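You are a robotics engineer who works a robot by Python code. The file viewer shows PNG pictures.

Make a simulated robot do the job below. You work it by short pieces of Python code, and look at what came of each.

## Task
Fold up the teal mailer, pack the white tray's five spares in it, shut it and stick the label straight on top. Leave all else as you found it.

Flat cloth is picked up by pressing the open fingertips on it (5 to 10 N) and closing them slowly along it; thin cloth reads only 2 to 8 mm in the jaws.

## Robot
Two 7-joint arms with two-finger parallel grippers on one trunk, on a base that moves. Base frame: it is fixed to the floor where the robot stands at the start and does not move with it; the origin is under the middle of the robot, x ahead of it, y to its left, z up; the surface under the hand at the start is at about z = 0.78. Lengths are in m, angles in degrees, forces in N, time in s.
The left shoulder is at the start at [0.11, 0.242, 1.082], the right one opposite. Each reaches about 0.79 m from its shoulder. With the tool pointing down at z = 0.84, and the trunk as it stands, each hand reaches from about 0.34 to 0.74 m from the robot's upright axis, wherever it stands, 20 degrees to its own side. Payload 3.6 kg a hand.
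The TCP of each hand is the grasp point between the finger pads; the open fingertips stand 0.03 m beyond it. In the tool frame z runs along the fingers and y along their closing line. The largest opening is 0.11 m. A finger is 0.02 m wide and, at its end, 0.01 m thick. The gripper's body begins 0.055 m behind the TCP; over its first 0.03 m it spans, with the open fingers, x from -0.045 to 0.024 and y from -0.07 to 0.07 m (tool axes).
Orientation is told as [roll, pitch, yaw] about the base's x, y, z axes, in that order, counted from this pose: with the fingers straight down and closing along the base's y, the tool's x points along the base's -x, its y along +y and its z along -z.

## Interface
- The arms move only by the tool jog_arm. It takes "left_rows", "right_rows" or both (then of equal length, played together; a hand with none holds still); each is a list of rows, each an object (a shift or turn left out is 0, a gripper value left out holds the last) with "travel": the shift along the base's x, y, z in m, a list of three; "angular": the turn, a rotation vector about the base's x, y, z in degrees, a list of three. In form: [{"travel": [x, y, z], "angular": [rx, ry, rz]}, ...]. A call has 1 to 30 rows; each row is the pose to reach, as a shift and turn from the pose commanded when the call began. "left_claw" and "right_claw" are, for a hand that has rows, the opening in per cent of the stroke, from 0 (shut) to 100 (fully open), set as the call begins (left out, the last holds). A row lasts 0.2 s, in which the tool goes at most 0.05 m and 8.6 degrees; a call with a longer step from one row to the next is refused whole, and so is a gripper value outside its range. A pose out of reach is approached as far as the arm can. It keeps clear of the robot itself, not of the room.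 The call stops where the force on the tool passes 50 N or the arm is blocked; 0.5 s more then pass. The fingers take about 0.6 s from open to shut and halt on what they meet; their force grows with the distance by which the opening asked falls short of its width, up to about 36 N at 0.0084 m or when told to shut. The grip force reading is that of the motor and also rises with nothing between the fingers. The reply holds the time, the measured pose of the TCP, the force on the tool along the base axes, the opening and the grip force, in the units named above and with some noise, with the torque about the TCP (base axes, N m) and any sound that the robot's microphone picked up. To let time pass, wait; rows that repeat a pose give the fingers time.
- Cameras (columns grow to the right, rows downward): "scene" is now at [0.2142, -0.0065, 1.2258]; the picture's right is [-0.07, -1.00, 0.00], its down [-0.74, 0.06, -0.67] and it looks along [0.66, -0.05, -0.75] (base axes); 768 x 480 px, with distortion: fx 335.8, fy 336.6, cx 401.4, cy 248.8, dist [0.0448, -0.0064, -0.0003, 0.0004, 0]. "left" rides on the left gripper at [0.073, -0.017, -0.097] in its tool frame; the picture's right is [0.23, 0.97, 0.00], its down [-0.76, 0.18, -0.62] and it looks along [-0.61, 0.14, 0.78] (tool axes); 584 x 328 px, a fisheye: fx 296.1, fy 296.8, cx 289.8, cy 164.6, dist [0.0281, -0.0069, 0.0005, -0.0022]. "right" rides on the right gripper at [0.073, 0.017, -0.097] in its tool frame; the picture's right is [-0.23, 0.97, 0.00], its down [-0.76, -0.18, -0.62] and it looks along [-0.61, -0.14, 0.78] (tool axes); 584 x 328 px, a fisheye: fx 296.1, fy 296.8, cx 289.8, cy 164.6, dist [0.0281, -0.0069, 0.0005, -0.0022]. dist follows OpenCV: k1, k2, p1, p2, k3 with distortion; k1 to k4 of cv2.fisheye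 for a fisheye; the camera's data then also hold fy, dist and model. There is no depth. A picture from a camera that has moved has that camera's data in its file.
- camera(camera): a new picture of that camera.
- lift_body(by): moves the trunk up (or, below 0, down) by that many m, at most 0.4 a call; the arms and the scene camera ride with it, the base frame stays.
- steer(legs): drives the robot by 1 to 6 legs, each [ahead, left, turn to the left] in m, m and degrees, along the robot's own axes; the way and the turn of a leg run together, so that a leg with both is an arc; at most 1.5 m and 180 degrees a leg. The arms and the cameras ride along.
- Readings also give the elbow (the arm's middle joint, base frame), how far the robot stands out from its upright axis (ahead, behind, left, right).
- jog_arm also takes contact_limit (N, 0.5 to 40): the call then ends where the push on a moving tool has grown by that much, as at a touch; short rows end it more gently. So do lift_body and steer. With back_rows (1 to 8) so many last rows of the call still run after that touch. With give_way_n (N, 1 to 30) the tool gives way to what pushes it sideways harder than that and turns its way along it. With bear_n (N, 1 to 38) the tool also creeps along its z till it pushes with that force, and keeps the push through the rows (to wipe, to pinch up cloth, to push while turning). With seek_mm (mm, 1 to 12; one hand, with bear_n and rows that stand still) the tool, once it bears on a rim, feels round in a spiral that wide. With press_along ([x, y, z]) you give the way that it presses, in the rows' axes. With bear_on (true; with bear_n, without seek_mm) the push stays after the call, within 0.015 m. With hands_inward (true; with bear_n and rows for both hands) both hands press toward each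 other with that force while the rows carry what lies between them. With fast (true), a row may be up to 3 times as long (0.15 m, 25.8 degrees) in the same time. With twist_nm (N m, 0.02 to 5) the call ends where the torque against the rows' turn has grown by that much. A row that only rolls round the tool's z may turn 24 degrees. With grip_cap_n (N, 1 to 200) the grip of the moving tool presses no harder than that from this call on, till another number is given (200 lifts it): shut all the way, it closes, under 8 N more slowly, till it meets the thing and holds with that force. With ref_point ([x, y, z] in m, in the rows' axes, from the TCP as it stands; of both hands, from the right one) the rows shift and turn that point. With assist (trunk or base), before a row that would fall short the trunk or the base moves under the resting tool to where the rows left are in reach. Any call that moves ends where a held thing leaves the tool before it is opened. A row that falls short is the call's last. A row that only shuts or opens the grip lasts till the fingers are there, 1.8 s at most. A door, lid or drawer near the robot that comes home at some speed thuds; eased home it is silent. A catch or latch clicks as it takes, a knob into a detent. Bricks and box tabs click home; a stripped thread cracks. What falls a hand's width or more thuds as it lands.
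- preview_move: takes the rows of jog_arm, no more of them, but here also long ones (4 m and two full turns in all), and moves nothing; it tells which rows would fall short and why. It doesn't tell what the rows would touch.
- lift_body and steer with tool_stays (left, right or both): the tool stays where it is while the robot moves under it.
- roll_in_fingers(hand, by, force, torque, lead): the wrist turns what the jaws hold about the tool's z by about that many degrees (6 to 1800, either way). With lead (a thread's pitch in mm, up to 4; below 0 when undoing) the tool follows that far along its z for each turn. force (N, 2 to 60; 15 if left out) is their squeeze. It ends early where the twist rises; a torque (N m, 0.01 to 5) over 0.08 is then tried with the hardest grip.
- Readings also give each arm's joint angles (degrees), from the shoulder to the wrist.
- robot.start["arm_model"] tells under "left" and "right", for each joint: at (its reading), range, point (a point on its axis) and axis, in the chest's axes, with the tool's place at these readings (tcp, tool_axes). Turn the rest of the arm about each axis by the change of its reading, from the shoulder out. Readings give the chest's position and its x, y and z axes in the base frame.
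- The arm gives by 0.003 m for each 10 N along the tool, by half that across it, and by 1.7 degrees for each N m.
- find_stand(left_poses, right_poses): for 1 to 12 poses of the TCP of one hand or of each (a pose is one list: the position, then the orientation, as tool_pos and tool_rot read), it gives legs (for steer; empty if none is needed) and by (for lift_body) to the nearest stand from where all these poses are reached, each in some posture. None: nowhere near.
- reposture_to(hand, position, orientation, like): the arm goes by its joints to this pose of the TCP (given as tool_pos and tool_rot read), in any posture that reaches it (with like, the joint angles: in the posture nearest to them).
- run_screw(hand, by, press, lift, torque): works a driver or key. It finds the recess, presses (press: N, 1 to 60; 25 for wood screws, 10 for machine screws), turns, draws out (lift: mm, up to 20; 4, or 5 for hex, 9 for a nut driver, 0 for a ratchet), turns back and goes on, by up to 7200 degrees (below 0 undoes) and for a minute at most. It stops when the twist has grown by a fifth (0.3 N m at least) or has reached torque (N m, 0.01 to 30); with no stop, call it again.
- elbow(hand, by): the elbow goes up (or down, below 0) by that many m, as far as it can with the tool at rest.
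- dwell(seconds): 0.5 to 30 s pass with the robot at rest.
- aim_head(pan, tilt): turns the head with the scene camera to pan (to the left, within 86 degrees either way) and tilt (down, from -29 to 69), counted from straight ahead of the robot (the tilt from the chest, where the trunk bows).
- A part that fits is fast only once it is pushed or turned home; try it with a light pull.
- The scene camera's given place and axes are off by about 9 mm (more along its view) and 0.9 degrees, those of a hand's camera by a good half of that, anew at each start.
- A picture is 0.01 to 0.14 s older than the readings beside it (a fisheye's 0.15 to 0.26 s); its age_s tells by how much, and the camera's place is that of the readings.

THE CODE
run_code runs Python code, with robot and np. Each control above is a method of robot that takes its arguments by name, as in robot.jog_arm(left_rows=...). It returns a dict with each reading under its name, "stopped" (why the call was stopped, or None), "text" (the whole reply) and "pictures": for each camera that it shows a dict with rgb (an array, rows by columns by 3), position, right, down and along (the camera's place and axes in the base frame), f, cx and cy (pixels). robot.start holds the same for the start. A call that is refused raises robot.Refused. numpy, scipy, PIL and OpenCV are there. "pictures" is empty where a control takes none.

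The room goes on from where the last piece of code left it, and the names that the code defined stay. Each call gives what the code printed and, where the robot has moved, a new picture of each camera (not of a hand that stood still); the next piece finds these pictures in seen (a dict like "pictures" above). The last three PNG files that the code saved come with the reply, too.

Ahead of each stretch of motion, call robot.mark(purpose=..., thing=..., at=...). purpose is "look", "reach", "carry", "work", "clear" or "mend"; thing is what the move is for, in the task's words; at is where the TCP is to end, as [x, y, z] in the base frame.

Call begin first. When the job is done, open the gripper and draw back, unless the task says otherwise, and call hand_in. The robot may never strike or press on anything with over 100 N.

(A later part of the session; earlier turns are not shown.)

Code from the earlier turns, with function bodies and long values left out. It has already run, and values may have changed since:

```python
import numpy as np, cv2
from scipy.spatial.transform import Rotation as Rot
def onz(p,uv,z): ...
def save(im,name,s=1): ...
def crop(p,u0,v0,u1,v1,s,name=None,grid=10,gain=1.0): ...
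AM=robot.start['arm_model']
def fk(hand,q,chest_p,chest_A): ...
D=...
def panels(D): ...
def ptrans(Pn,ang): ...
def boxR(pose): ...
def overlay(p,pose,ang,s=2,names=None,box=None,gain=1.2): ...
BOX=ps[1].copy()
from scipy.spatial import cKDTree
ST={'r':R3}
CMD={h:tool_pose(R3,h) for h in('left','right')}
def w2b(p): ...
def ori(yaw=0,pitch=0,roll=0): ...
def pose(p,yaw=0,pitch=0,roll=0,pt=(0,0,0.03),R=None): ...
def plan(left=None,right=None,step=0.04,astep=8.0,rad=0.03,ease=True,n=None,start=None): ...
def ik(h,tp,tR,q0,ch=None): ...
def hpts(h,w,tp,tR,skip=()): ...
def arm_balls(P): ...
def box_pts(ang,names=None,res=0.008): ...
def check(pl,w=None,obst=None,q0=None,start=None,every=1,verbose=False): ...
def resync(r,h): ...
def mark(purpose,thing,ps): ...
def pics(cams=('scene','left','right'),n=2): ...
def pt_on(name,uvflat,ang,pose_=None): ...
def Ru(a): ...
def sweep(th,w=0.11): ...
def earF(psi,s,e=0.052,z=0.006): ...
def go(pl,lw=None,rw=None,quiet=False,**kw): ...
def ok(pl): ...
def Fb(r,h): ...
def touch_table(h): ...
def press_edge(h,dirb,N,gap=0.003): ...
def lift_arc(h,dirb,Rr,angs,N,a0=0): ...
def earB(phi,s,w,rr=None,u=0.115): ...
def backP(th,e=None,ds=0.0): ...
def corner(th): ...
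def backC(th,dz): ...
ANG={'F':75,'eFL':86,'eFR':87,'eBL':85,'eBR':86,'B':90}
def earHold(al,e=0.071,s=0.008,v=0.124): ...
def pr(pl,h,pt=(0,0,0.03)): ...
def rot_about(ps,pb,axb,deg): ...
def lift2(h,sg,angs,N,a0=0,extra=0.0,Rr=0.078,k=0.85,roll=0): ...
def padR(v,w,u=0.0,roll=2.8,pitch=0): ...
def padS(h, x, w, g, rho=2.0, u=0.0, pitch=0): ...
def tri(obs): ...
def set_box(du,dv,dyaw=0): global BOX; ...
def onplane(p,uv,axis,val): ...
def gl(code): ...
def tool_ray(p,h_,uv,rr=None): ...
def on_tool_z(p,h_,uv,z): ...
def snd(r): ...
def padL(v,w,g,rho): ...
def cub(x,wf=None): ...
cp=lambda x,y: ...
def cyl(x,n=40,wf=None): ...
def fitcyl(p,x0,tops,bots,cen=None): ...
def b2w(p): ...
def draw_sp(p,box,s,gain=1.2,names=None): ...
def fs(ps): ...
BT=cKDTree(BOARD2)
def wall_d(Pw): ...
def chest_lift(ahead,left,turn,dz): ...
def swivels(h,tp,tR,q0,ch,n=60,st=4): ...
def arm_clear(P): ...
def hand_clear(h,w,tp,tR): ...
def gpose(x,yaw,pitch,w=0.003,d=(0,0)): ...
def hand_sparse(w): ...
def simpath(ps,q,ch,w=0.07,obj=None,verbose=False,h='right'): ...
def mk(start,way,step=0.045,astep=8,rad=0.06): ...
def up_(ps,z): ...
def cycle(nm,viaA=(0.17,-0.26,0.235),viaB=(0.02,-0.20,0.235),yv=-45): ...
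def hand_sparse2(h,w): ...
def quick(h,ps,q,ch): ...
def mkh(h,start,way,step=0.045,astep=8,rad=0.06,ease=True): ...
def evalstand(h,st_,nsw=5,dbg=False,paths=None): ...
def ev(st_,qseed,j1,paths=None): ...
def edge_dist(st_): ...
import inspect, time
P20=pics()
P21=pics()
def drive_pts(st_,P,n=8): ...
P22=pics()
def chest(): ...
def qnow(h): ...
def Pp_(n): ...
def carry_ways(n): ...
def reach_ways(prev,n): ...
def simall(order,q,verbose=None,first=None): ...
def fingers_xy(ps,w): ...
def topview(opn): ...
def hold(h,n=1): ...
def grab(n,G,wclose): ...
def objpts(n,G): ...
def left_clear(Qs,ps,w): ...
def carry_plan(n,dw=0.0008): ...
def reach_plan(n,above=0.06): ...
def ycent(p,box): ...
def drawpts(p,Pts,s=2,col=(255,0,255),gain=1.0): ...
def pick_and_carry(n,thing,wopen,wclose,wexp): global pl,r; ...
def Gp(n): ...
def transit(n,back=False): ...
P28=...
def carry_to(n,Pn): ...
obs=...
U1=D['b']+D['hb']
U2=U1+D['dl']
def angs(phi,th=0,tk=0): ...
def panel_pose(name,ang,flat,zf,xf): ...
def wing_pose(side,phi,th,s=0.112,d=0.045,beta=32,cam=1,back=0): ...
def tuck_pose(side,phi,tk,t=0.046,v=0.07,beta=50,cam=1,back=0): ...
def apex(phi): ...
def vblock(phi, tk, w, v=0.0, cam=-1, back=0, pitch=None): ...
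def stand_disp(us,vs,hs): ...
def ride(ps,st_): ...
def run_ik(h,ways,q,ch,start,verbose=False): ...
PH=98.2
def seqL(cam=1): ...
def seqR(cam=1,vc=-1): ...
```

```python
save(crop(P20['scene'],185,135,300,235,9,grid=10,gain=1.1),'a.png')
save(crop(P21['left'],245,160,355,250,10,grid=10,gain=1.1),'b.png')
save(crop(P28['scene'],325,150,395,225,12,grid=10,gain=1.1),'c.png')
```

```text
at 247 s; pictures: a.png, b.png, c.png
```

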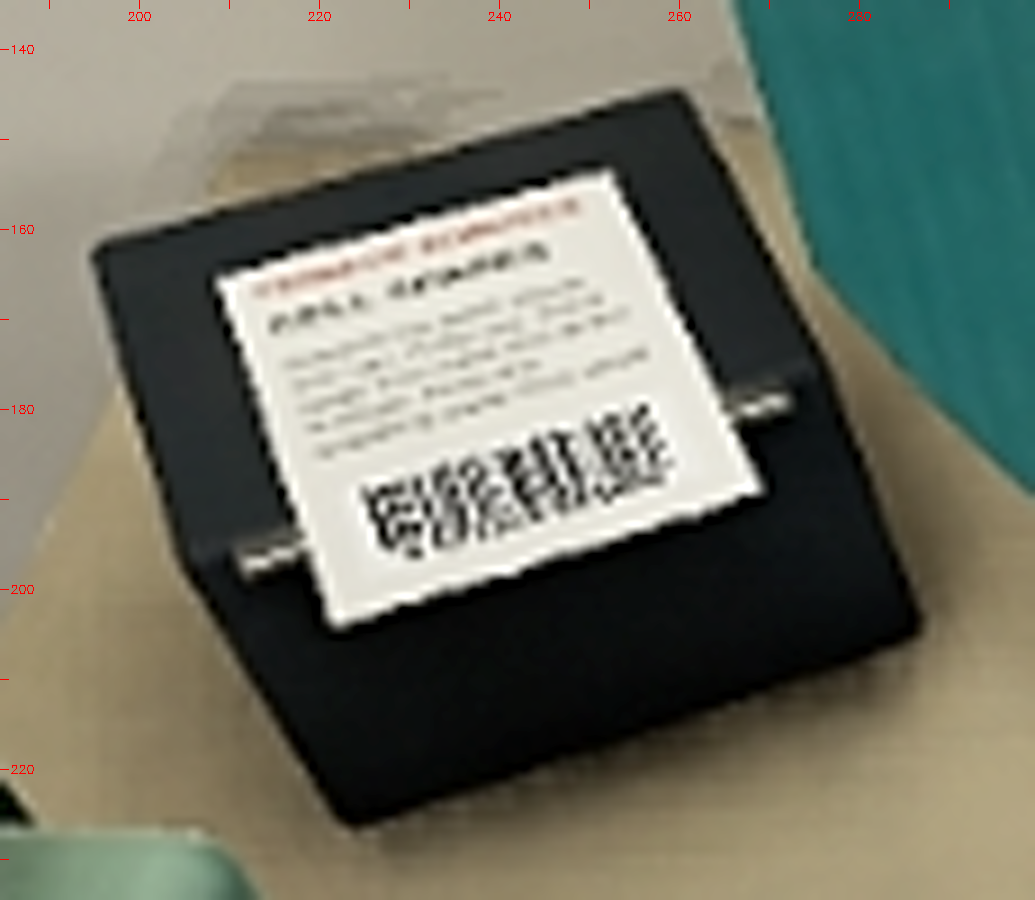

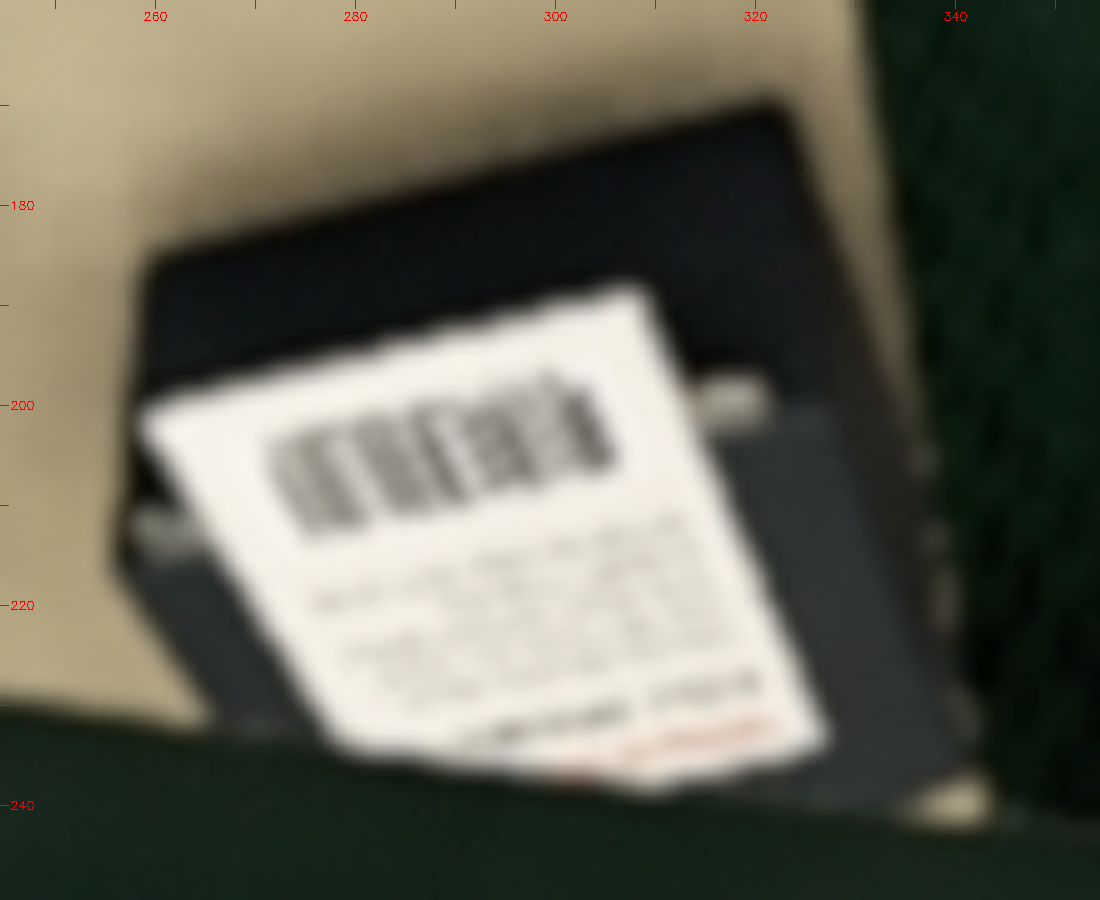

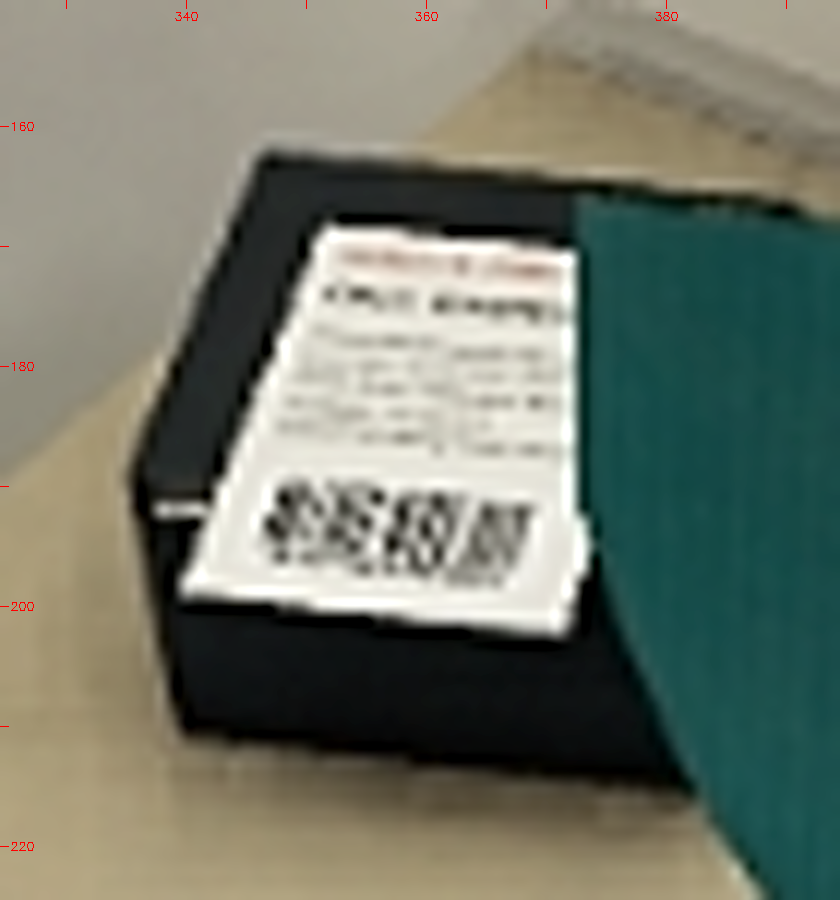

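```python
A_,B_,C_=P20['scene'],P21['left'],P28['scene']
LO={'nl':[(A_,(221.3,204.7)),(B_,(309.0,187.5)),(C_,(339.5,199.0))],'nr':[(A_,(269.8,189.0)),(B_,(257.5,200.3)),(C_,(371.8,202.5))],
'fl':[(A_,(208.3,165.5)),(B_,(327.8,234.3)),(C_,(351.0,168.2))],
'dl':[(A_,(223.3,226.8)),(B_,(323.3,168.5)),(C_,(339.6,210.8))],'dr':[(A_,(287.3,204.3)),(B_,(258.7,184.8))],
'tl':[(A_,(205,197.5)),(C_,(335.0,189.8))],'tr':[(A_,(276.5,174.5)),(B_,(255.3,217))],'bl':[(A_,(194.3,162.5)),(C_,(346.2,162.0))],
'barL':[(A_,(211.2,197.3)),(B_,(321.3,199.3)),(C_,(337.3,191.8))],'barR':[(A_,(272.3,178.7)),(B_,(257.7,213.3))]}
LB={}
for k,o in LO.items():
    X,e=tri(o); LB[k]=w2b(X).ravel(); print(k,LB[k].round(4),e)
LB['fr']=w2b(onz(A_,(252.3,153.0),BOX[2]+LB['fl'][2])).ravel(); print(LB['fr'])
for a,b in(('nl','nr'),('nl','fl'),('nr','fr'),('fl','fr'),('dl','dr'),('barL','barR')):
    d=LB[b]-LB[a]; print(a,b,np.linalg.norm(d).round(4),np.degrees(np.arctan2(d[1],d[0])).round(1))
```

```text
nl [0.0894 0.2919 0.0693] [array([0.1, 0.2]), array([-0. ,  0.1]), array([-0. , -0.1])]
nr [0.1261 0.2229 0.0737] [array([ 0.2, -0. ]), array([ 0. , -0.3]), array([-0.1, -0.2])]
fl [0.1851 0.3501 0.0737] [array([-0.4, -0.4]), array([-0.3, -0.9]), array([ 0.1, -0.3])]
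dl [ 0.1073  0.3256 -0.0017] [array([-0.1, -0.2]), array([-0. , -0.7]), array([ 0.1, -0.3])]
dr [ 0.1698  0.2256 -0.0018] [array([-0. ,  0.1]), array([-0. ,  0.2])]
tl [0.1046 0.3237 0.0699] [array([0.3, 0.2]), array([-0.1, -0.2])]
tr [0.1703 0.2252 0.0698] [array([-0. , -0.4]), array([ 0.1, -0.4])]
bl [0.1982 0.3824 0.0687] [array([-0.1, -0.1]), array([0. , 0.1])]
barL [0.1044 0.3141 0.0713] [array([-0.5, -0. ]), array([-0.5, -1.5]), array([ 0.2, -0.9])]
barR [0.1552 0.2274 0.0732] [array([-0. , -0.7]), array([ 0.1, -0.8])]
[0.22481865 0.28391889 0.07368232]
nl nr 0.0783 -61.9
nl fl 0.1121 31.3
nr fr 0.116 31.7
fl fr 0.0772 -59.0
dl dr 0.1179 -58.0
barL barR 0.1005 -59.6
at 247 s; pictures: none, as the robot has not moved
```

```python
TH=0.0027
def pframe(name,ang):
    R_,t_=ptrans(panels(D),ang)[name]; return boxR(BOX)@R_, boxR(BOX)@t_+BOX[:3]
def tipc(w,sg): return np.array([[x_,sg*(w/2+y_),0.03] for x_ in(-.01,.01) for y_ in(0,.01)])
def wingV(side,phi,th,w=0.06,psi=52,s=0.12,lean=12,pitch=None,cam=1,out=0.,gap=0.):
    # one fingertip on the lid's outer face, the other on the wing's outer face
    if pitch is None: pitch=np.interp(phi,[30,70,98],[-5,4,13])
    yaw=side*psi+(0 if cam==1 else 180)
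    R=ori(yaw,pitch,-side*lean); ang=angs(phi,th)
    Rl,tl=pframe('lid',ang); Rw,tw=pframe('wL' if side>0 else 'wR',ang)
    sgB=1 if (R[:,1]@(boxR(BOX)[:,0]))>0 else -1
    Bq=tipc(w,sgB)@R.T; Aq=tipc(w,-sgB)@R.T
    n1=Rl[:,2]; n2=Rw[:,2]; e=Rl[:,0]
    b=Bq[np.argmax(Bq@n1)]; a=Aq[np.argmax(Aq@n2)]
    tp=np.linalg.solve(np.array([n1,n2,e]),[n1@(tl-b)-TH-gap,n2@(tw-a)-TH-out,e@(tl-b)+U1+s])
    wingV.info=dict(B=((Rl.T@(tp+b-tl))-[U1,0,0]).round(4),A=((Rw.T@(tp+a-tw))-[U1,side*D['al'],0]).round(4))
    return (tp,R)
for ph in(98,80,60,45,30):
    ps=wingV(1,ph,98); print(ph,wingV.info); pr({'left':[ps]},'left')
ps=wingV(-1,98,98,cam=-1); print(wingV.info); pr({'left':[ps]},'left')
```

```text
98 {'B': array([ 0.12  ,  0.0723, -0.0027]), 'A': array([ 0.1165,  0.0451, -0.0027])}
[ 86.9  98.  193.7] [ 52. -12.  13.]
80 {'B': array([ 0.12  ,  0.0723, -0.0027]), 'A': array([ 0.1267,  0.0448, -0.0027])}
[ 49.5  98.1 192. ] [ 52.  -12.    7.2]
60 {'B': array([ 0.12  ,  0.0728, -0.0027]), 'A': array([ 0.1383,  0.0416, -0.0027])}
[ 10.4  98.5 177. ] [ 52.  -12.    1.7]
45 {'B': array([ 0.12  ,  0.0734, -0.0027]), 'A': array([ 0.1469,  0.0369, -0.0027])}
[-14.5  99.2 157.4] [ 52.  -12.   -1.6]
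30 {'B': array([ 0.12  ,  0.0743, -0.0027]), 'A': array([ 0.1543,  0.0306, -0.0027])}
[-33.8 100.1 132. ] [ 52. -12.  -5.]
{'B': array([ 0.12  , -0.0723, -0.0027]), 'A': array([ 0.1165, -0.0451, -0.0027])}
[ 86.9 -98.  193.7] [128.  12.  13.]
at 247 s; pictures: none, as the robot has not moved
```

```python
def wingV(side,phi,th,w=0.06,psi=52,sA=None,lean=12,pitch=None,cam=1,out=0.,gap=0.,sB=None):
    if pitch is None: pitch=np.interp(phi,[30,70,98],[-5,4,13])
    if sA is None: sA=np.interp(phi,[40,98],[0.12,0.127])
    R=ori(side*psi+(0 if cam==1 else 180),pitch,-side*lean); ang=angs(phi,th)
    Rl,tl=pframe('lid',ang); Rw,tw=pframe('wL' if side>0 else 'wR',ang)
    sgB=1 if (R[:,1]@(boxR(BOX)[:,0]))>0 else -1
    Bq=tipc(w,sgB)@R.T; Aq=tipc(w,-sgB)@R.T; n1=Rl[:,2]; n2=Rw[:,2]; e=Rl[:,0]
    b=Bq[np.argmax(Bq@n1)]; a=Aq[np.argmax(Aq@n2)]
    tp=np.linalg.solve(np.array([n1,n2,e]),[n1@(tl-b)-TH-gap,n2@(tw-a)-TH-out,e@(tl-a)+U1+sA if sB is None else e@(tl-b)+U1+sB])
    wingV.info=dict(B=((Rl.T@(tp+b-tl))-[U1,0,0]).round(4),A=((Rw.T@(tp+a-tw))-[U1,side*D['al'],0]).round(4))
    return (tp,R)
def tuckV(phi,tk,w=0.06,t=0.046,v=-0.04,cam=-1,back=0.,gap=0.):
    ang=angs(phi,0,tk); A=w2b(pt_on('T',(U2+t,v,-TH),ang)).ravel(); Rl,tl=pframe('lid',ang); Rl=boxR(BOX).T@Rl; tl=w2b(tl).ravel()
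    d=Rl[:,2]@(A-tl)+TH+gap; j=Rl[:,2]*(-d/w)-Rl[:,0]*np.sqrt(1-(d/w)**2)   # from A to B
    z=np.array([j[2],0,-j[0]]); x=np.array([0,cam,0.]); R=boxR(BOX)@np.c_[x,np.cross(z,x),z]
    return pose(A+j*w/2-z*back,R=R)
def label_pose(p,hd,skew=-25,pitch=7,back=0):
    # p: fingertip centre, hd: heading of the label, pitch about the label's cross axis
    Rl=Rot.from_euler('z',hd,degrees=True)*Rot.from_euler('y',pitch,degrees=True)*Rot.from_euler('z',skew,degrees=True); M=Rl.as_matrix()
    z=M[:,0]; x=M[:,1]; return pose(np.array(p)-back*z,R=boxR(BOX)@np.c_[x,np.cross(z,x),z])
def tphi(a): return np.interp(a,[0,20,115],[PH,PH-4,PH+2])
def seqL(bt=20,bw=25):
    return {'toT':[tuck_pose(1,PH,0,back=0.05,beta=bt,v=0.04),tuck_pose(1,PH,0,beta=bt,v=0.04)],'T':[tuck_pose(1,tphi(a),a,beta=bt,v=0.04) for a in np.linspace(10,115,8)],
     'toW':[tuck_pose(1,PH,100,back=0.06,beta=bt,v=0.06),wing_pose(1,PH,0,back=0.06,beta=bw),wing_pose(1,PH,0,beta=bw)],'W':[wing_pose(1,PH,a,beta=bw) for a in np.linspace(12,105,7)],
     'toV':[wing_pose(1,PH,95,beta=bw,back=0.04),wingV(1,PH,50,out=0.02,gap=0.01),wingV(1,PH,98)],'lid':[wingV(1,a,98) for a in np.linspace(90,38,5)]+[wingV(1,0,90,sB=0.10,lean=0,pitch=0)],
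     'toLab':[label_pose((0.08,0.26,0.13),31.5,back=0.03),label_pose((0.122,0.267,0.072),31.5,back=0.04),label_pose((0.122,0.267,0.072),31.5)],'lab':[label_pose((0.09,0.25,0.12),31.5),label_pose((-0.04,0.1,0.12),10),label_pose((-0.04,0,0.09),0,pitch=12)]}
def seqR(bw=25):
    return {'toW':[wing_pose(-1,PH,0,back=0.06,cam=-1,beta=bw),wing_pose(-1,PH,0,cam=-1,beta=bw)],'W':[wing_pose(-1,PH,a,cam=-1,beta=bw) for a in np.linspace(12,105,7)],
     'toV':[wing_pose(-1,PH,95,beta=bw,back=0.04,cam=-1),wingV(-1,PH,50,out=0.02,gap=0.01,cam=-1),wingV(-1,PH,98,cam=-1)],'lid':[wingV(-1,a,98,cam=-1) for a in np.linspace(90,38,5)],
     'toT':[tuckV(38,55,back=0.02),tuckV(38,55)],'T':[tuckV(38,80),tuckV(36,107),tuckV(28,107),tuckV(21,104),pose((-0.055,-0.04,0.08),90,0)]}
def evalstand(stand,dz=0,bt=20,bw=25,show_=True):
    st_=stand_disp(*stand)[:3]+(dz,); ch=chest_lift(*st_); print('==',stand,dz,np.round(st_,3))
    for h,sq,q,cur in(('left',seqL(bt,bw),qnow('left'),ride(CMD['left'],st_)),('right',seqR(bw),np.array([103.7,52.4,-91.5,126.6,-120.4,111.5,-95.5]),ride(pose((0.04,-0.213,0.268),-7),st_))):
        for k,w in sq.items():
            q,m,ps=run_ik(h,w,q,ch,cur); cur=w[-1]; print(h[0],k,len(ps),'ik',m['ik'][0],'lim',m['lim'],'q6',m['q5'][0],'dq',m['dq'][0],'tor',m['tor'][0],'B',m['B'][0],'low',m['low'][0],np.round(q).astype(int).tolist())
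evalstand((-0.47,0,0)); evalstand((-0.47,0.04,0),bt=0)
```

```text
== (-0.47, 0, 0) 0 [  0.123   0.288 -39.772   0.   ]
l toT 12 ik -0.0 lim (25, 0, 3) q6 103 dq -12 tor 0.246 B 0.426 low 0.382 [92, 10, -71, 49, 134, -115, -10]
l T 15 ik -0.0 lim (20, 8, 3) q6 72 dq -17 tor 0.155 B 0.408 low 0.119 [50, 32, -90, 104, -47, -73, 38]
l toW 16 ik -0.0 lim (12, 3, 3) q6 62 dq -15 tor 0.129 B 0.439 low 0.147 [88, 31, -88, 62, 139, -94, -32]
l W 14 ik -0.0 lim (29, 0, 4) q6 69 dq -13 tor 0.261 B 0.391 low 0.3 [109, 20, -117, 97, 106, -82, 117]
l toV 9 ik -0.0 lim (11, 7, 4) q6 82 dq -8 tor 0.258 B 0.42 low 0.324 [102, 15, -113, 57, 153, -95, 116]
l lid 5 ik -0.0 lim (18, 4, 2) q6 58 dq -20 tor 0.249 B 0.401 low 0.207 [103, 19, -129, 100, 107, -61, 147]
l toLab 21 ik -0.0 lim (6, 18, 2) q6 65 dq -13 tor 0.158 B 0.377 low 0.044 [78, 29, -141, 87, 5, -99, 91]
l lab 9 ik -0.0 lim (7, 0, 2) q6 105 dq -10 tor 0.07 B 0.405 low 0.074 [74, 12, -139, 109, 2, -110, 77]
r toW 8 ik -0.0 lim (26, 0, 3) q6 98 dq -11 tor 0.257 B 0.093 low 0.298 [85, 30, -82, 61, -104, 98, -90]
r W 14 ik -0.0 lim (10, 13, 4) q6 86 dq -13 tor 0.262 B 0.094 low 0.3 [85, 24, -85, 97, -154, 113, 49]
r toV 9 ik -0.0 lim (15, 0, 4) q6 113 dq -8 tor 0.259 B 0.134 low 0.324 [83, 15, -71, 56, -133, 121, 51]
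r lid 4 ik -0.0 lim (17, 3, 4) q6 105 dq -18 tor 0.277 B 0.141 low 0.251 [62, 32, -67, 102, -147, 105, 80]
r toT 6 ik -0.0 lim (10, 1, 4) q6 110 dq -10 tor 0.198 B 0.162 low 0.255 [74, 20, -78, 107, -154, 123, 130]
r T 8 ik -0.011 lim (1, 3, 4) q6 89 dq -17 tor 0.123 B 0.179 low 0.208 [84, 18, -104, 98, -130, 89, 148]
== (-0.47, 0.04, 0) 0 [  0.149   0.319 -39.772   0.   ]
l toT 12 ik -0.008 lim (5, 11, 1) q6 105 dq -25 tor 0.149 B 0.38 low 0.383 [100, -18, -80, 11, 131, -127, -15]
l T 15 ik -0.0 lim (20, 0, 1) q6 104 dq -35 tor 0.121 B 0.356 low 0.116 [77, 3, -125, 92, 22, -139, 83]
l toW 16 ik -0.0 lim (12, 14, 4) q6 52 dq -18 tor 0.073 B 0.383 low 0.147 [98, 25, -108, 62, 150, -81, -38]
l W 14 ik -0.0 lim (9, 7, 2) q6 40 dq -14 tor 0.189 B 0.391 low 0.3 [124, 1, -138, 92, 119, -57, 109]
l toV 9 ik -0.0 lim (7, 6, 4) q6 58 dq -9 tor 0.203 B 0.42 low 0.324 [103, 8, -116, 52, 157, -93, 116]
l lid 5 ik -0.0 lim (12, 4, 2) q6 50 dq -21 tor 0.241 B 0.401 low 0.207 [107, 8, -135, 96, 114, -54, 146]
l toLab 21 ik -0.0 lim (7, 17, 2) q6 59 dq -13 tor 0.144 B 0.377 low 0.044 [78, 24, -140, 86, 11, -103, 91]
l lab 9 ik -0.0 lim (9, 0, 2) q6 109 dq -10 tor 0.057 B 0.405 low 0.074 [73, 5, -137, 105, 7, -110, 77]
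r toW 8 ik -0.0 lim (26, 0, 3) q6 99 dq -12 tor 0.26 B 0.093 low 0.298 [85, 34, -83, 60, -103, 99, -95]
r W 14 ik -0.0 lim (11, 13, 4) q6 86 dq -13 tor 0.271 B 0.094 low 0.3 [85, 31, -85, 100, -153, 111, 47]
r toV 9 ik -0.0 lim (17, 0, 4) q6 111 dq -8 tor 0.27 B 0.14 low 0.324 [84, 21, -73, 59, -130, 121, 49]
r lid 4 ik -0.0 lim (21, 3, 4) q6 103 dq -17 tor 0.291 B 0.148 low 0.251 [62, 39, -66, 104, -143, 103, 78]
r toT 6 ik -0.0 lim (11, 2, 4) q6 107 dq -9 tor 0.204 B 0.172 low 0.262 [73, 27, -77, 111, -153, 123, 128]
r T 8 ik -0.014 lim (1, 3, 4) q6 85 dq -19 tor 0.132 B 0.19 low 0.208 [87, 24, -107, 103, -128, 85, 148]
at 247 s; pictures: none, as the robot has not moved
```

```python
def seqR(bw=25):
    return {'toW':[wing_pose(-1,PH,0,back=0.06,cam=-1,beta=bw),wing_pose(-1,PH,0,cam=-1,beta=bw)],'W':[wing_pose(-1,PH,a,cam=-1,beta=bw) for a in np.linspace(12,105,7)],
     'toV':[wing_pose(-1,PH,95,beta=bw,back=0.04,cam=-1),wingV(-1,PH,50,out=0.02,gap=0.01,cam=-1),wingV(-1,PH,98,cam=-1)],'lid':[wingV(-1,a,98,cam=-1) for a in np.linspace(90,38,5)],
     'toT':[tuckV(38,55,0.095,back=0.02),tuckV(38,55,0.095)],'T':[tuckV(38,80,0.095),tuckV(36,107,0.095),tuckV(28,107,0.095),tuckV(21,104,0.095),pose((-0.055,-0.04,0.08),90,0)]}
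pr({'right':seqR()['toT']+seqR()['T']},'right')
evalstand((-0.49,0,0),bt=30); evalstand((-0.48,0,0),bt=35,dz=-0.07); evalstand((-0.47,0.0,5),bt=30)
```

```text
[-34.9 -40.  172.8] [90.   0.  13.9]
[-39.7 -40.  153.4] [90.   0.  13.9]
[-30.  -40.  140.3] [90.  0.  8.]
[-14.7 -40.  123.6] [90.  0.  6.]
[-20.3 -40.  109.2] [90.  0. -2.]
[-25.9 -40.   96.7] [90.   0.  -9.3]
[-55. -40.  80.] [90.  0.  0.]
== (-0.49, 0, 0) 0 [  0.108   0.301 -39.772   0.   ]
l toT 13 ik -0.0 lim (24, 0, 3) q6 99 dq -14 tor 0.247 B 0.445 low 0.375 [90, 10, -68, 43, 135, -109, -20]
l T 15 ik -0.0 lim (25, 8, 3) q6 25 dq -32 tor 0.201 B 0.431 low 0.124 [26, 27, -51, 100, -81, -25, 26]
l toW 16 ik -0.0 lim (18, 3, 3) q6 27 dq -25 tor 0.184 B 0.464 low 0.141 [85, 26, -80, 52, 136, -101, -33]
l W 14 ik -0.0 lim (32, 0, 4) q6 76 dq -12 tor 0.278 B 0.391 low 0.3 [102, 21, -108, 92, 104, -90, 115]
l toV 9 ik -0.0 lim (14, 7, 4) q6 90 dq -9 tor 0.251 B 0.42 low 0.324 [97, 12, -104, 46, 150, -103, 117]
l lid 5 ik -0.0 lim (25, 0, 4) q6 68 dq -24 tor 0.268 B 0.401 low 0.207 [96, 22, -119, 95, 107, -72, 146]
l toLab 21 ik -0.0 lim (7, 18, 2) q6 75 dq -12 tor 0.176 B 0.377 low 0.044 [78, 28, -140, 83, 4, -94, 89]
l lab 9 ik -0.0 lim (9, 0, 2) q6 100 dq -11 tor 0.088 B 0.405 low 0.074 [75, 13, -138, 107, 0, -105, 76]
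r toW 8 ik -0.0 lim (27, 0, 3) q6 100 dq -13 tor 0.26 B 0.093 low 0.298 [86, 25, -83, 51, -104, 100, -96]
r W 14 ik -0.0 lim (12, 13, 4) q6 86 dq -14 tor 0.281 B 0.094 low 0.3 [86, 23, -86, 91, -152, 111, 47]
r toV 9 ik -0.0 lim (17, 0, 4) q6 111 dq -9 tor 0.249 B 0.145 low 0.324 [86, 11, -74, 45, -131, 120, 46]
r lid 4 ik -0.0 lim (19, 3, 4) q6 103 dq -22 tor 0.274 B 0.151 low 0.251 [65, 31, -68, 97, -145, 103, 78]
r toT 6 ik -0.0 lim (16, 2, 4) q6 109 dq -6 tor 0.247 B 0.165 low 0.261 [73, 13, -73, 81, -148, 130, 108]
r T 4 ik -0.0 lim (10, 2, 4) q6 106 dq -12 tor 0.232 B 0.181 low 0.208 [70, 18, -85, 94, -149, 107, 131]
== (-0.48, 0, 0) -0.07 [  0.115   0.295 -39.772  -0.07 ]
l toT 13 ik -0.0 lim (18, 11, 4) q6 100 dq -11 tor 0.243 B 0.454 low 0.317 [95, 18, -65, 58, 142, -110, -9]
l T 15 ik -0.0 lim (16, 9, 3) q6 20 dq -20 tor 0.188 B 0.441 low 0.071 [28, 31, -46, 116, -42, -20, -14]
l toW 16 ik -0.0 lim (8, 2, 3) q6 30 dq -16 tor 0.182 B 0.475 low 0.1 [92, 32, -77, 67, 140, -107, -19]
l W 14 ik -0.0 lim (27, 0, 4) q6 86 dq -11 tor 0.251 B 0.391 low 0.3 [114, 24, -106, 100, 114, -96, 120]
l toV 9 ik -0.0 lim (8, 7, 4) q6 97 dq -8 tor 0.243 B 0.42 low 0.324 [110, 18, -106, 60, 156, -104, 125]
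l lid 5 ik -0.0 lim (19, 0, 4) q6 73 dq -20 tor 0.237 B 0.401 low 0.207 [109, 26, -119, 107, 114, -76, 152]
l toLab 21 ik -0.0 lim (6, 20, 2) q6 80 dq -15 tor 0.151 B 0.377 low 0.044 [91, 36, -141, 103, 8, -102, 85]
l lab 9 ik -0.0 lim (8, 0, 2) q6 107 dq -9 tor 0.066 B 0.405 low 0.074 [84, 15, -135, 123, 10, -115, 74]
r toW 8 ik -0.0 lim (22, 0, 3) q6 105 dq -11 tor 0.242 B 0.089 low 0.298 [94, 32, -81, 66, -104, 105, -88]
r W 14 ik -0.0 lim (15, 13, 4) q6 95 dq -12 tor 0.252 B 0.093 low 0.296 [97, 25, -84, 99, -149, 120, 46]
r toV 9 ik -0.0 lim (20, 0, 4) q6 120 dq -7 tor 0.244 B 0.119 low 0.307 [93, 17, -72, 60, -131, 128, 52]
r lid 4 ik -0.0 lim (20, 3, 4) q6 114 dq -17 tor 0.262 B 0.123 low 0.218 [73, 33, -65, 107, -144, 114, 81]
r toT 6 ik -0.0 lim (18, 2, 4) q6 119 dq -6 tor 0.255 B 0.134 low 0.226 [81, 15, -71, 91, -146, 139, 111]
r T 4 ik -0.0 lim (6, 2, 4) q6 122 dq -11 tor 0.199 B 0.135 low 0.208 [74, 20, -78, 105, -154, 123, 129]
== (-0.47, 0.0, 5) 0 [  0.123   0.288 -34.772   0.   ]
l toT 13 ik -0.0 lim (24, 0, 3) q6 99 dq -15 tor 0.228 B 0.445 low 0.375 [90, 4, -68, 41, 134, -110, -20]
l T 15 ik -0.0 lim (25, 9, 3) q6 19 dq -38 tor 0.182 B 0.431 low 0.118 [24, 21, -50, 100, -87, -19, 23]
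l toW 16 ik -0.0 lim (18, 3, 3) q6 23 dq -33 tor 0.167 B 0.464 low 0.13 [85, 20, -81, 52, 136, -101, -33]
l W 14 ik -0.0 lim (31, 0, 4) q6 75 dq -12 tor 0.26 B 0.391 low 0.3 [104, 14, -110, 91, 106, -87, 114]
l toV 9 ik -0.0 lim (12, 7, 4) q6 87 dq -9 tor 0.232 B 0.42 low 0.324 [98, 5, -106, 44, 152, -102, 116]
l lid 5 ik -0.0 lim (23, 0, 4) q6 65 dq -25 tor 0.249 B 0.401 low 0.207 [99, 15, -123, 94, 109, -68, 144]
l toLab 21 ik -0.0 lim (6, 18, 2) q6 71 dq -12 tor 0.157 B 0.377 low 0.044 [78, 23, -141, 82, 4, -94, 89]
l lab 9 ik -0.0 lim (8, 0, 2) q6 100 dq -11 tor 0.069 B 0.405 low 0.074 [75, 8, -139, 106, 0, -104, 75]
r toW 9 ik -0.0 lim (24, 0, 3) q6 96 dq -8 tor 0.253 B 0.093 low 0.298 [84, 39, -81, 70, -103, 96, -86]
r W 14 ik -0.0 lim (12, 12, 4) q6 85 dq -12 tor 0.263 B 0.094 low 0.3 [87, 32, -87, 103, -152, 112, 53]
r toV 9 ik -0.0 lim (17, 0, 4) q6 112 dq -7 tor 0.26 B 0.128 low 0.324 [83, 25, -73, 66, -128, 119, 58]
r lid 4 ik -0.0 lim (21, 3, 4) q6 101 dq -16 tor 0.278 B 0.135 low 0.251 [63, 40, -68, 107, -143, 101, 86]
r toT 6 ik -0.0 lim (18, 5, 4) q6 107 dq -6 tor 0.272 B 0.149 low 0.261 [71, 22, -72, 93, -146, 129, 117]
r T 4 ik -0.0 lim (6, 2, 4) q6 110 dq -12 tor 0.213 B 0.153 low 0.208 [66, 25, -83, 104, -153, 110, 135]
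at 247 s; pictures: none, as the robot has not moved
```

```python
BOXP=box_pts(angs(PH)); XT=cKDTree(BOXP)
st_=stand_disp(-0.48,0.0,0); print(np.round(st_,3))
def unride(ps,st_):
    x,y,hd=ST['r']['robot x, y, heading']; O=np.array([x,y,0]); Rh=Rot.from_euler('z',hd,degrees=True).as_matrix(); Rt=Rot.from_euler('z',st_[2],degrees=True).as_matrix()
    return (O+Rt.T@(ps[0]-O-Rh@[st_[0],st_[1],0]),Rt.T@ps[1])
ready=unride(pose((-0.115,-0.2,0.225),-80,0,12),st_); pr({'right':[ready]},'right')
cur=CMD['right']; pl=plan(right=[up_(cur,0.125),ready],step=0.042); pl['right']=[cur]+pl['right']
q,worst,Q=simpath(pl['right'],qnow('right'),chest(),w=0.066); print(len(pl['right']),worst,q.round(),ok(pl))
x,y,hd=ST['r']['robot x, y, heading']
for h,qq,ps in(('left',qnow('left'),CMD['left']),('right',q,ready)):
    tp,tR,Pj,A=fk(h,qq,*chest()); C,Rb=arm_balls(Pj); H=hpts(h,0.066,*ps)
    leg,Cs=drive_pts(st_,C); _,Hs=drive_pts(st_,H)
    print(h,leg.round(4),[(round(float(min((BT.query(c)[0]-Rb).min(),BT.query(hh)[0].min())),3),round(float(min((XT.query(c)[0]-Rb).min(),XT.query(hh)[0].min())),3)) for c,hh in zip(Cs,Hs)])
```

```text
[  0.115   0.295 -39.772   0.   ]
[  28.2 -220.5  225. ] [-39.6   9.2   7.7]
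11 {'ik': (-0.0, 10), 'lim': (0.014, 10), 'aB': (0.026, 0), 'aX': (0.057, 0), 'aW': (0.247, 6), 'hB': (0.075, 10), 'hX': (0.005, 0), 'hW': (0.308, 10), 'head': (0.179, 3), 'tor': (0.199, 5)} [  87.   62.  -83.  130. -119.   97.  -62.] True
left [0.0086 0.3227 0.    ] [(0.497, 0.197), (0.506, 0.191), (0.513, 0.186), (0.52, 0.182), (0.525, 0.179), (0.527, 0.177), (0.528, 0.177), (0.528, 0.178), (0.528, 0.176)]
right [0.0086 0.3227 0.    ] [(0.075, 0.047), (0.086, 0.063), (0.097, 0.079), (0.107, 0.096), (0.12, 0.112), (0.136, 0.129), (0.154, 0.145), (0.168, 0.161), (0.184, 0.161)]
at 247 s; pictures: scene
```

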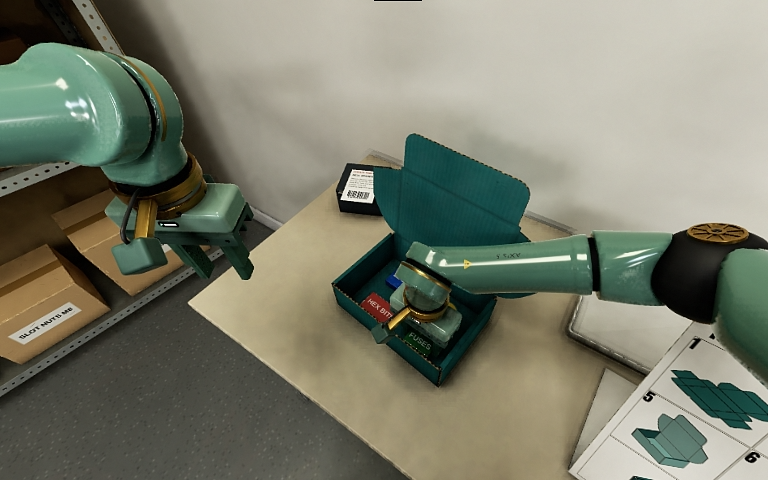

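```python
mark('clear','box of fuses (spare)',pl['right'][-1])
r=go(pl,rw=0.066); snd(r)
if not r['stopped']:
    P30=pics(('scene','right'))
    end=ride(CMD['left'],st_)
    mark('reach','lid of the teal mailer',end)
    r=robot.steer(legs=[[0.009,0.323,-39.8]]); ST['r']=r
    print(r['stopped']); print(r['text'])
    resync(r,'left'); resync(r,'right')
    P31=pics(n=3)
    save(crop(P30['scene'],320,220,510,395,5,grid=0,gain=1.6),'a.png')
    save(overlay(P31['scene'],BOX,angs(PH),4,box=(270,100,540,380),gain=1.5),'b.png')
```

```text
left tip [-215.7  134.9  247.7] yaw,roll,pitch [37.8  1.2 -0.9] F [-0.4  0.2 -0.5] M [-0.01  0.   -0.01] w 0.0403 0.1 q [105, 55, -98, 123, 125, -105, 99]
right tip [  28.1 -220.9  224.7] yaw,roll,pitch [-40.    9.2   7.6] F [-0.1 -0.2 -0.4] M [-0.02  0.01  0.  ] w 0.0659 0.1 q [88, 62, -84, 130, -118, 97, -62]
None | time_s: 249.6 ; right joints allow a turn about the tool's z of: [270.0, -110.0] ; stops so far: 1, the hardest at 57 N
SOUND: []
None
time_s: 252.0
left_tool_pos: [0.378, 0.1329, 1.061]
left_tool_rot: [0.5, -1.5, 12.9]
left_force: [0.9, -0.8, 0.7]
left_moment: [0.02, -0.01, -0.02]
left_grip_width: 0.0403
left_grasp_force: 0.0
left_joint angles: [105.2, 55.2, -98.0, 123.2, 125.4, -104.6, 98.7]
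left_elbow: [0.1762, 0.3414, 1.2635]
right_tool_pos: [0.4539, -0.3007, 1.0348]
right_tool_rot: [2.1, 11.7, -65.2]
right_force: [-1.2, 0.1, -0.6]
right_moment: [-0.01, -0.01, 0.0]
right_grip_width: 0.0659
right_grasp_force: 0.0
right_joint angles: [87.8, 61.9, -83.9, 130.1, -118.6, 96.7, -61.8]
right_elbow: [0.3942, -0.6178, 1.2153]
trunk travel left (down, up): [-0.352, 0.411]
robot x, y, heading: [0.0485, -0.194, 14.6]
stands out: [0.449, 0.281, 0.545, 0.568]
chest position: [0.0849, -0.1805, 1.2391]
chest axes: [[0.9624, 0.2505, -0.1052], [-0.2518, 0.9678, 0.001], [0.102, 0.0255, 0.9945]]
head pan, tilt: [0.1, 50.0]
stops so far: 1, the hardest at 57 N
at 252 s; pictures: scene, right, left, a.png, b.png
```

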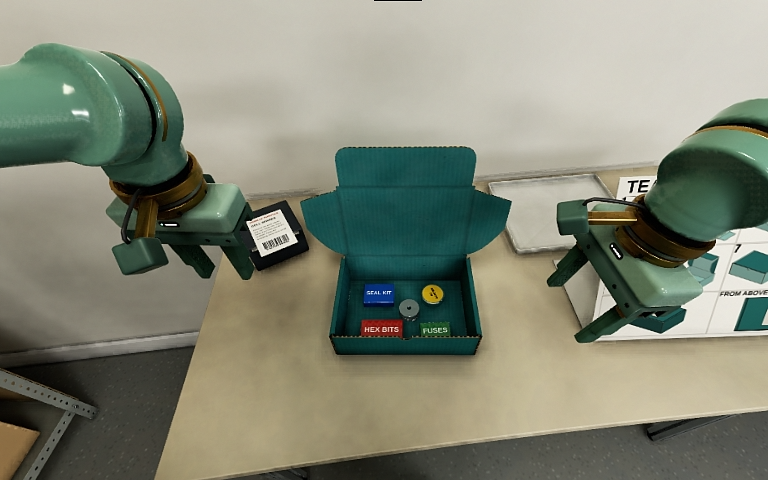

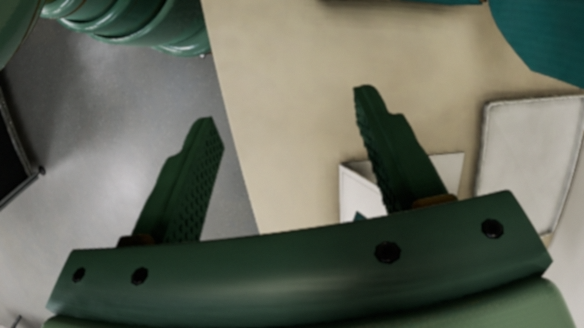

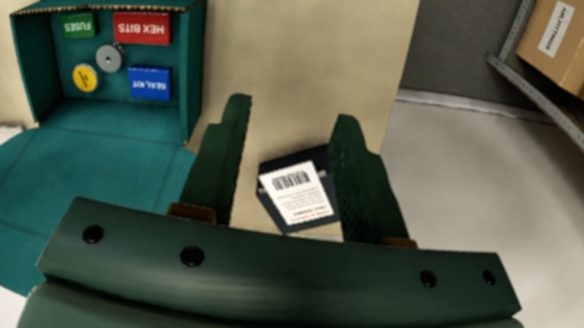

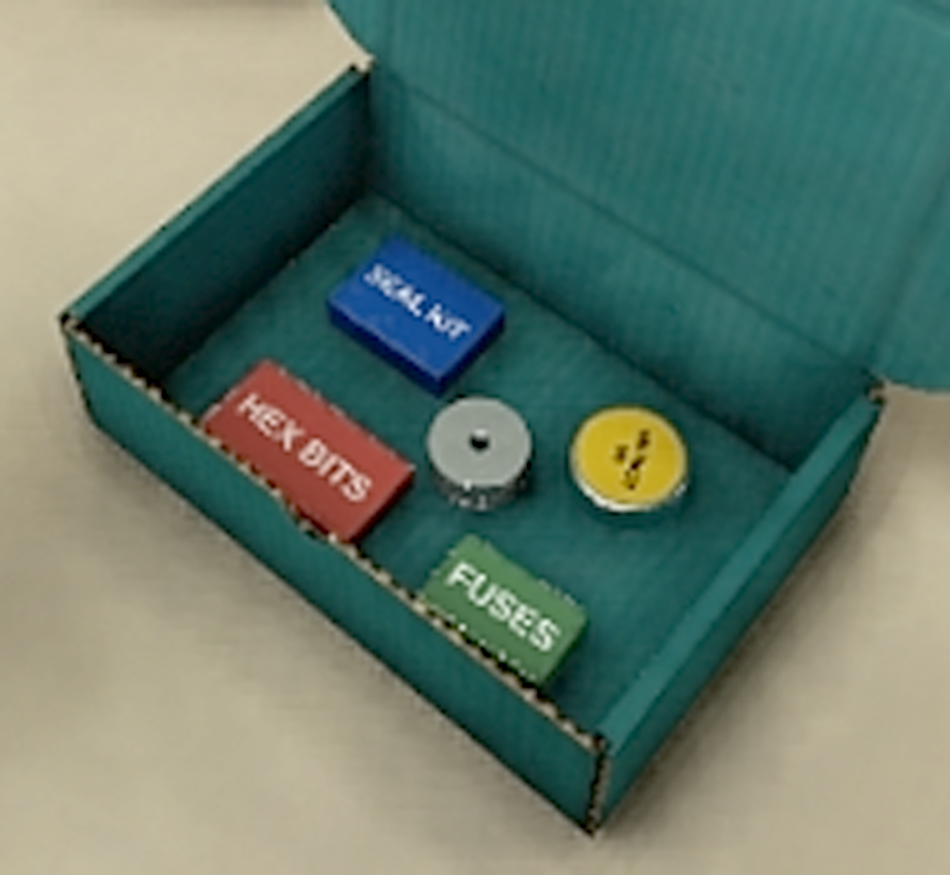

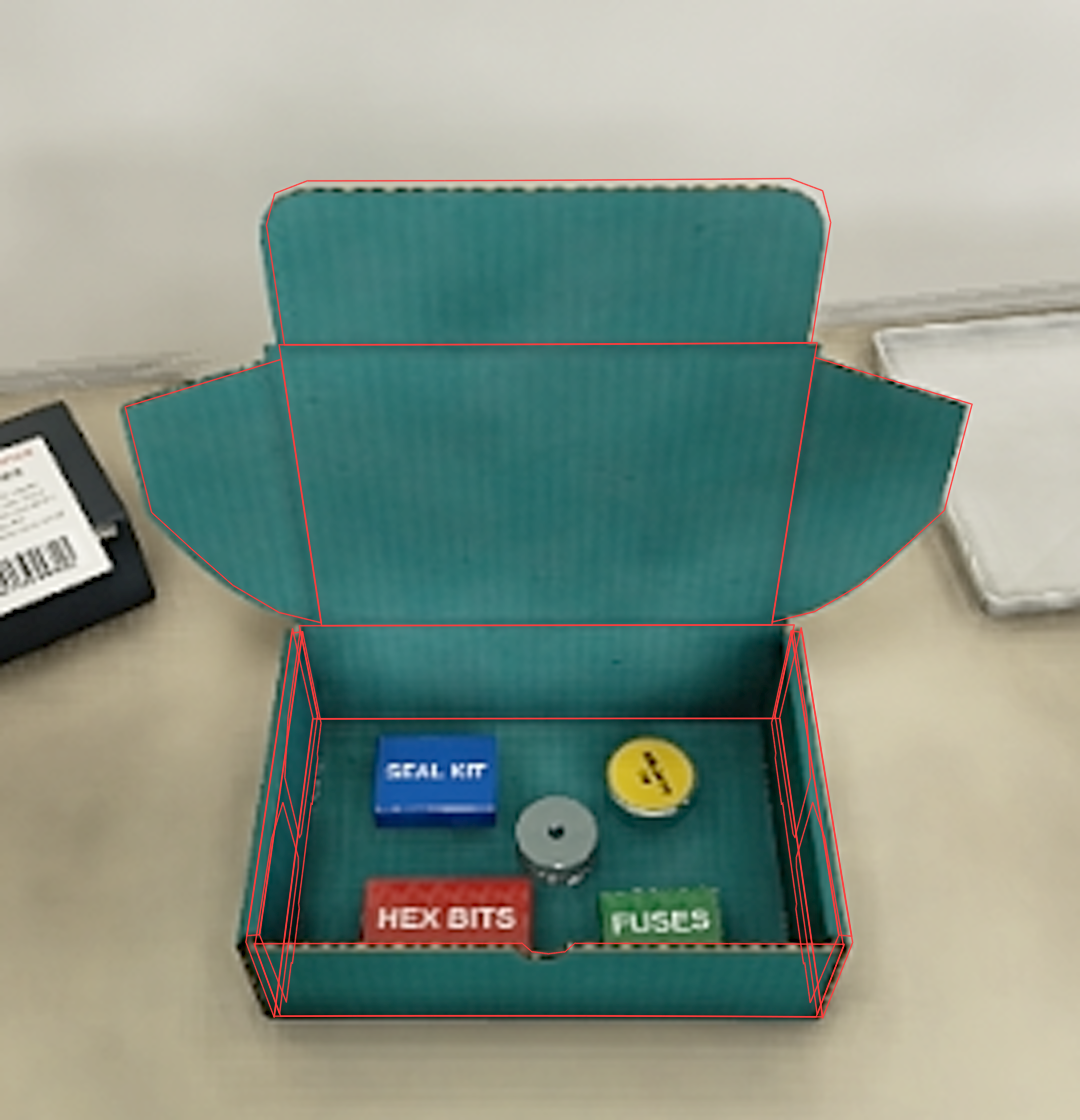

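```python
p=P31['scene']
save(crop(p,295,138,410,270,9,grid=5,gain=1.4),'a.png'); save(crop(p,405,138,520,270,9,grid=5,gain=1.4),'b.png'); save(crop(p,322,245,490,362,7,grid=5,gain=1.7),'c.png')
```

```text
at 252 s; pictures: a.png, b.png, c.png
```

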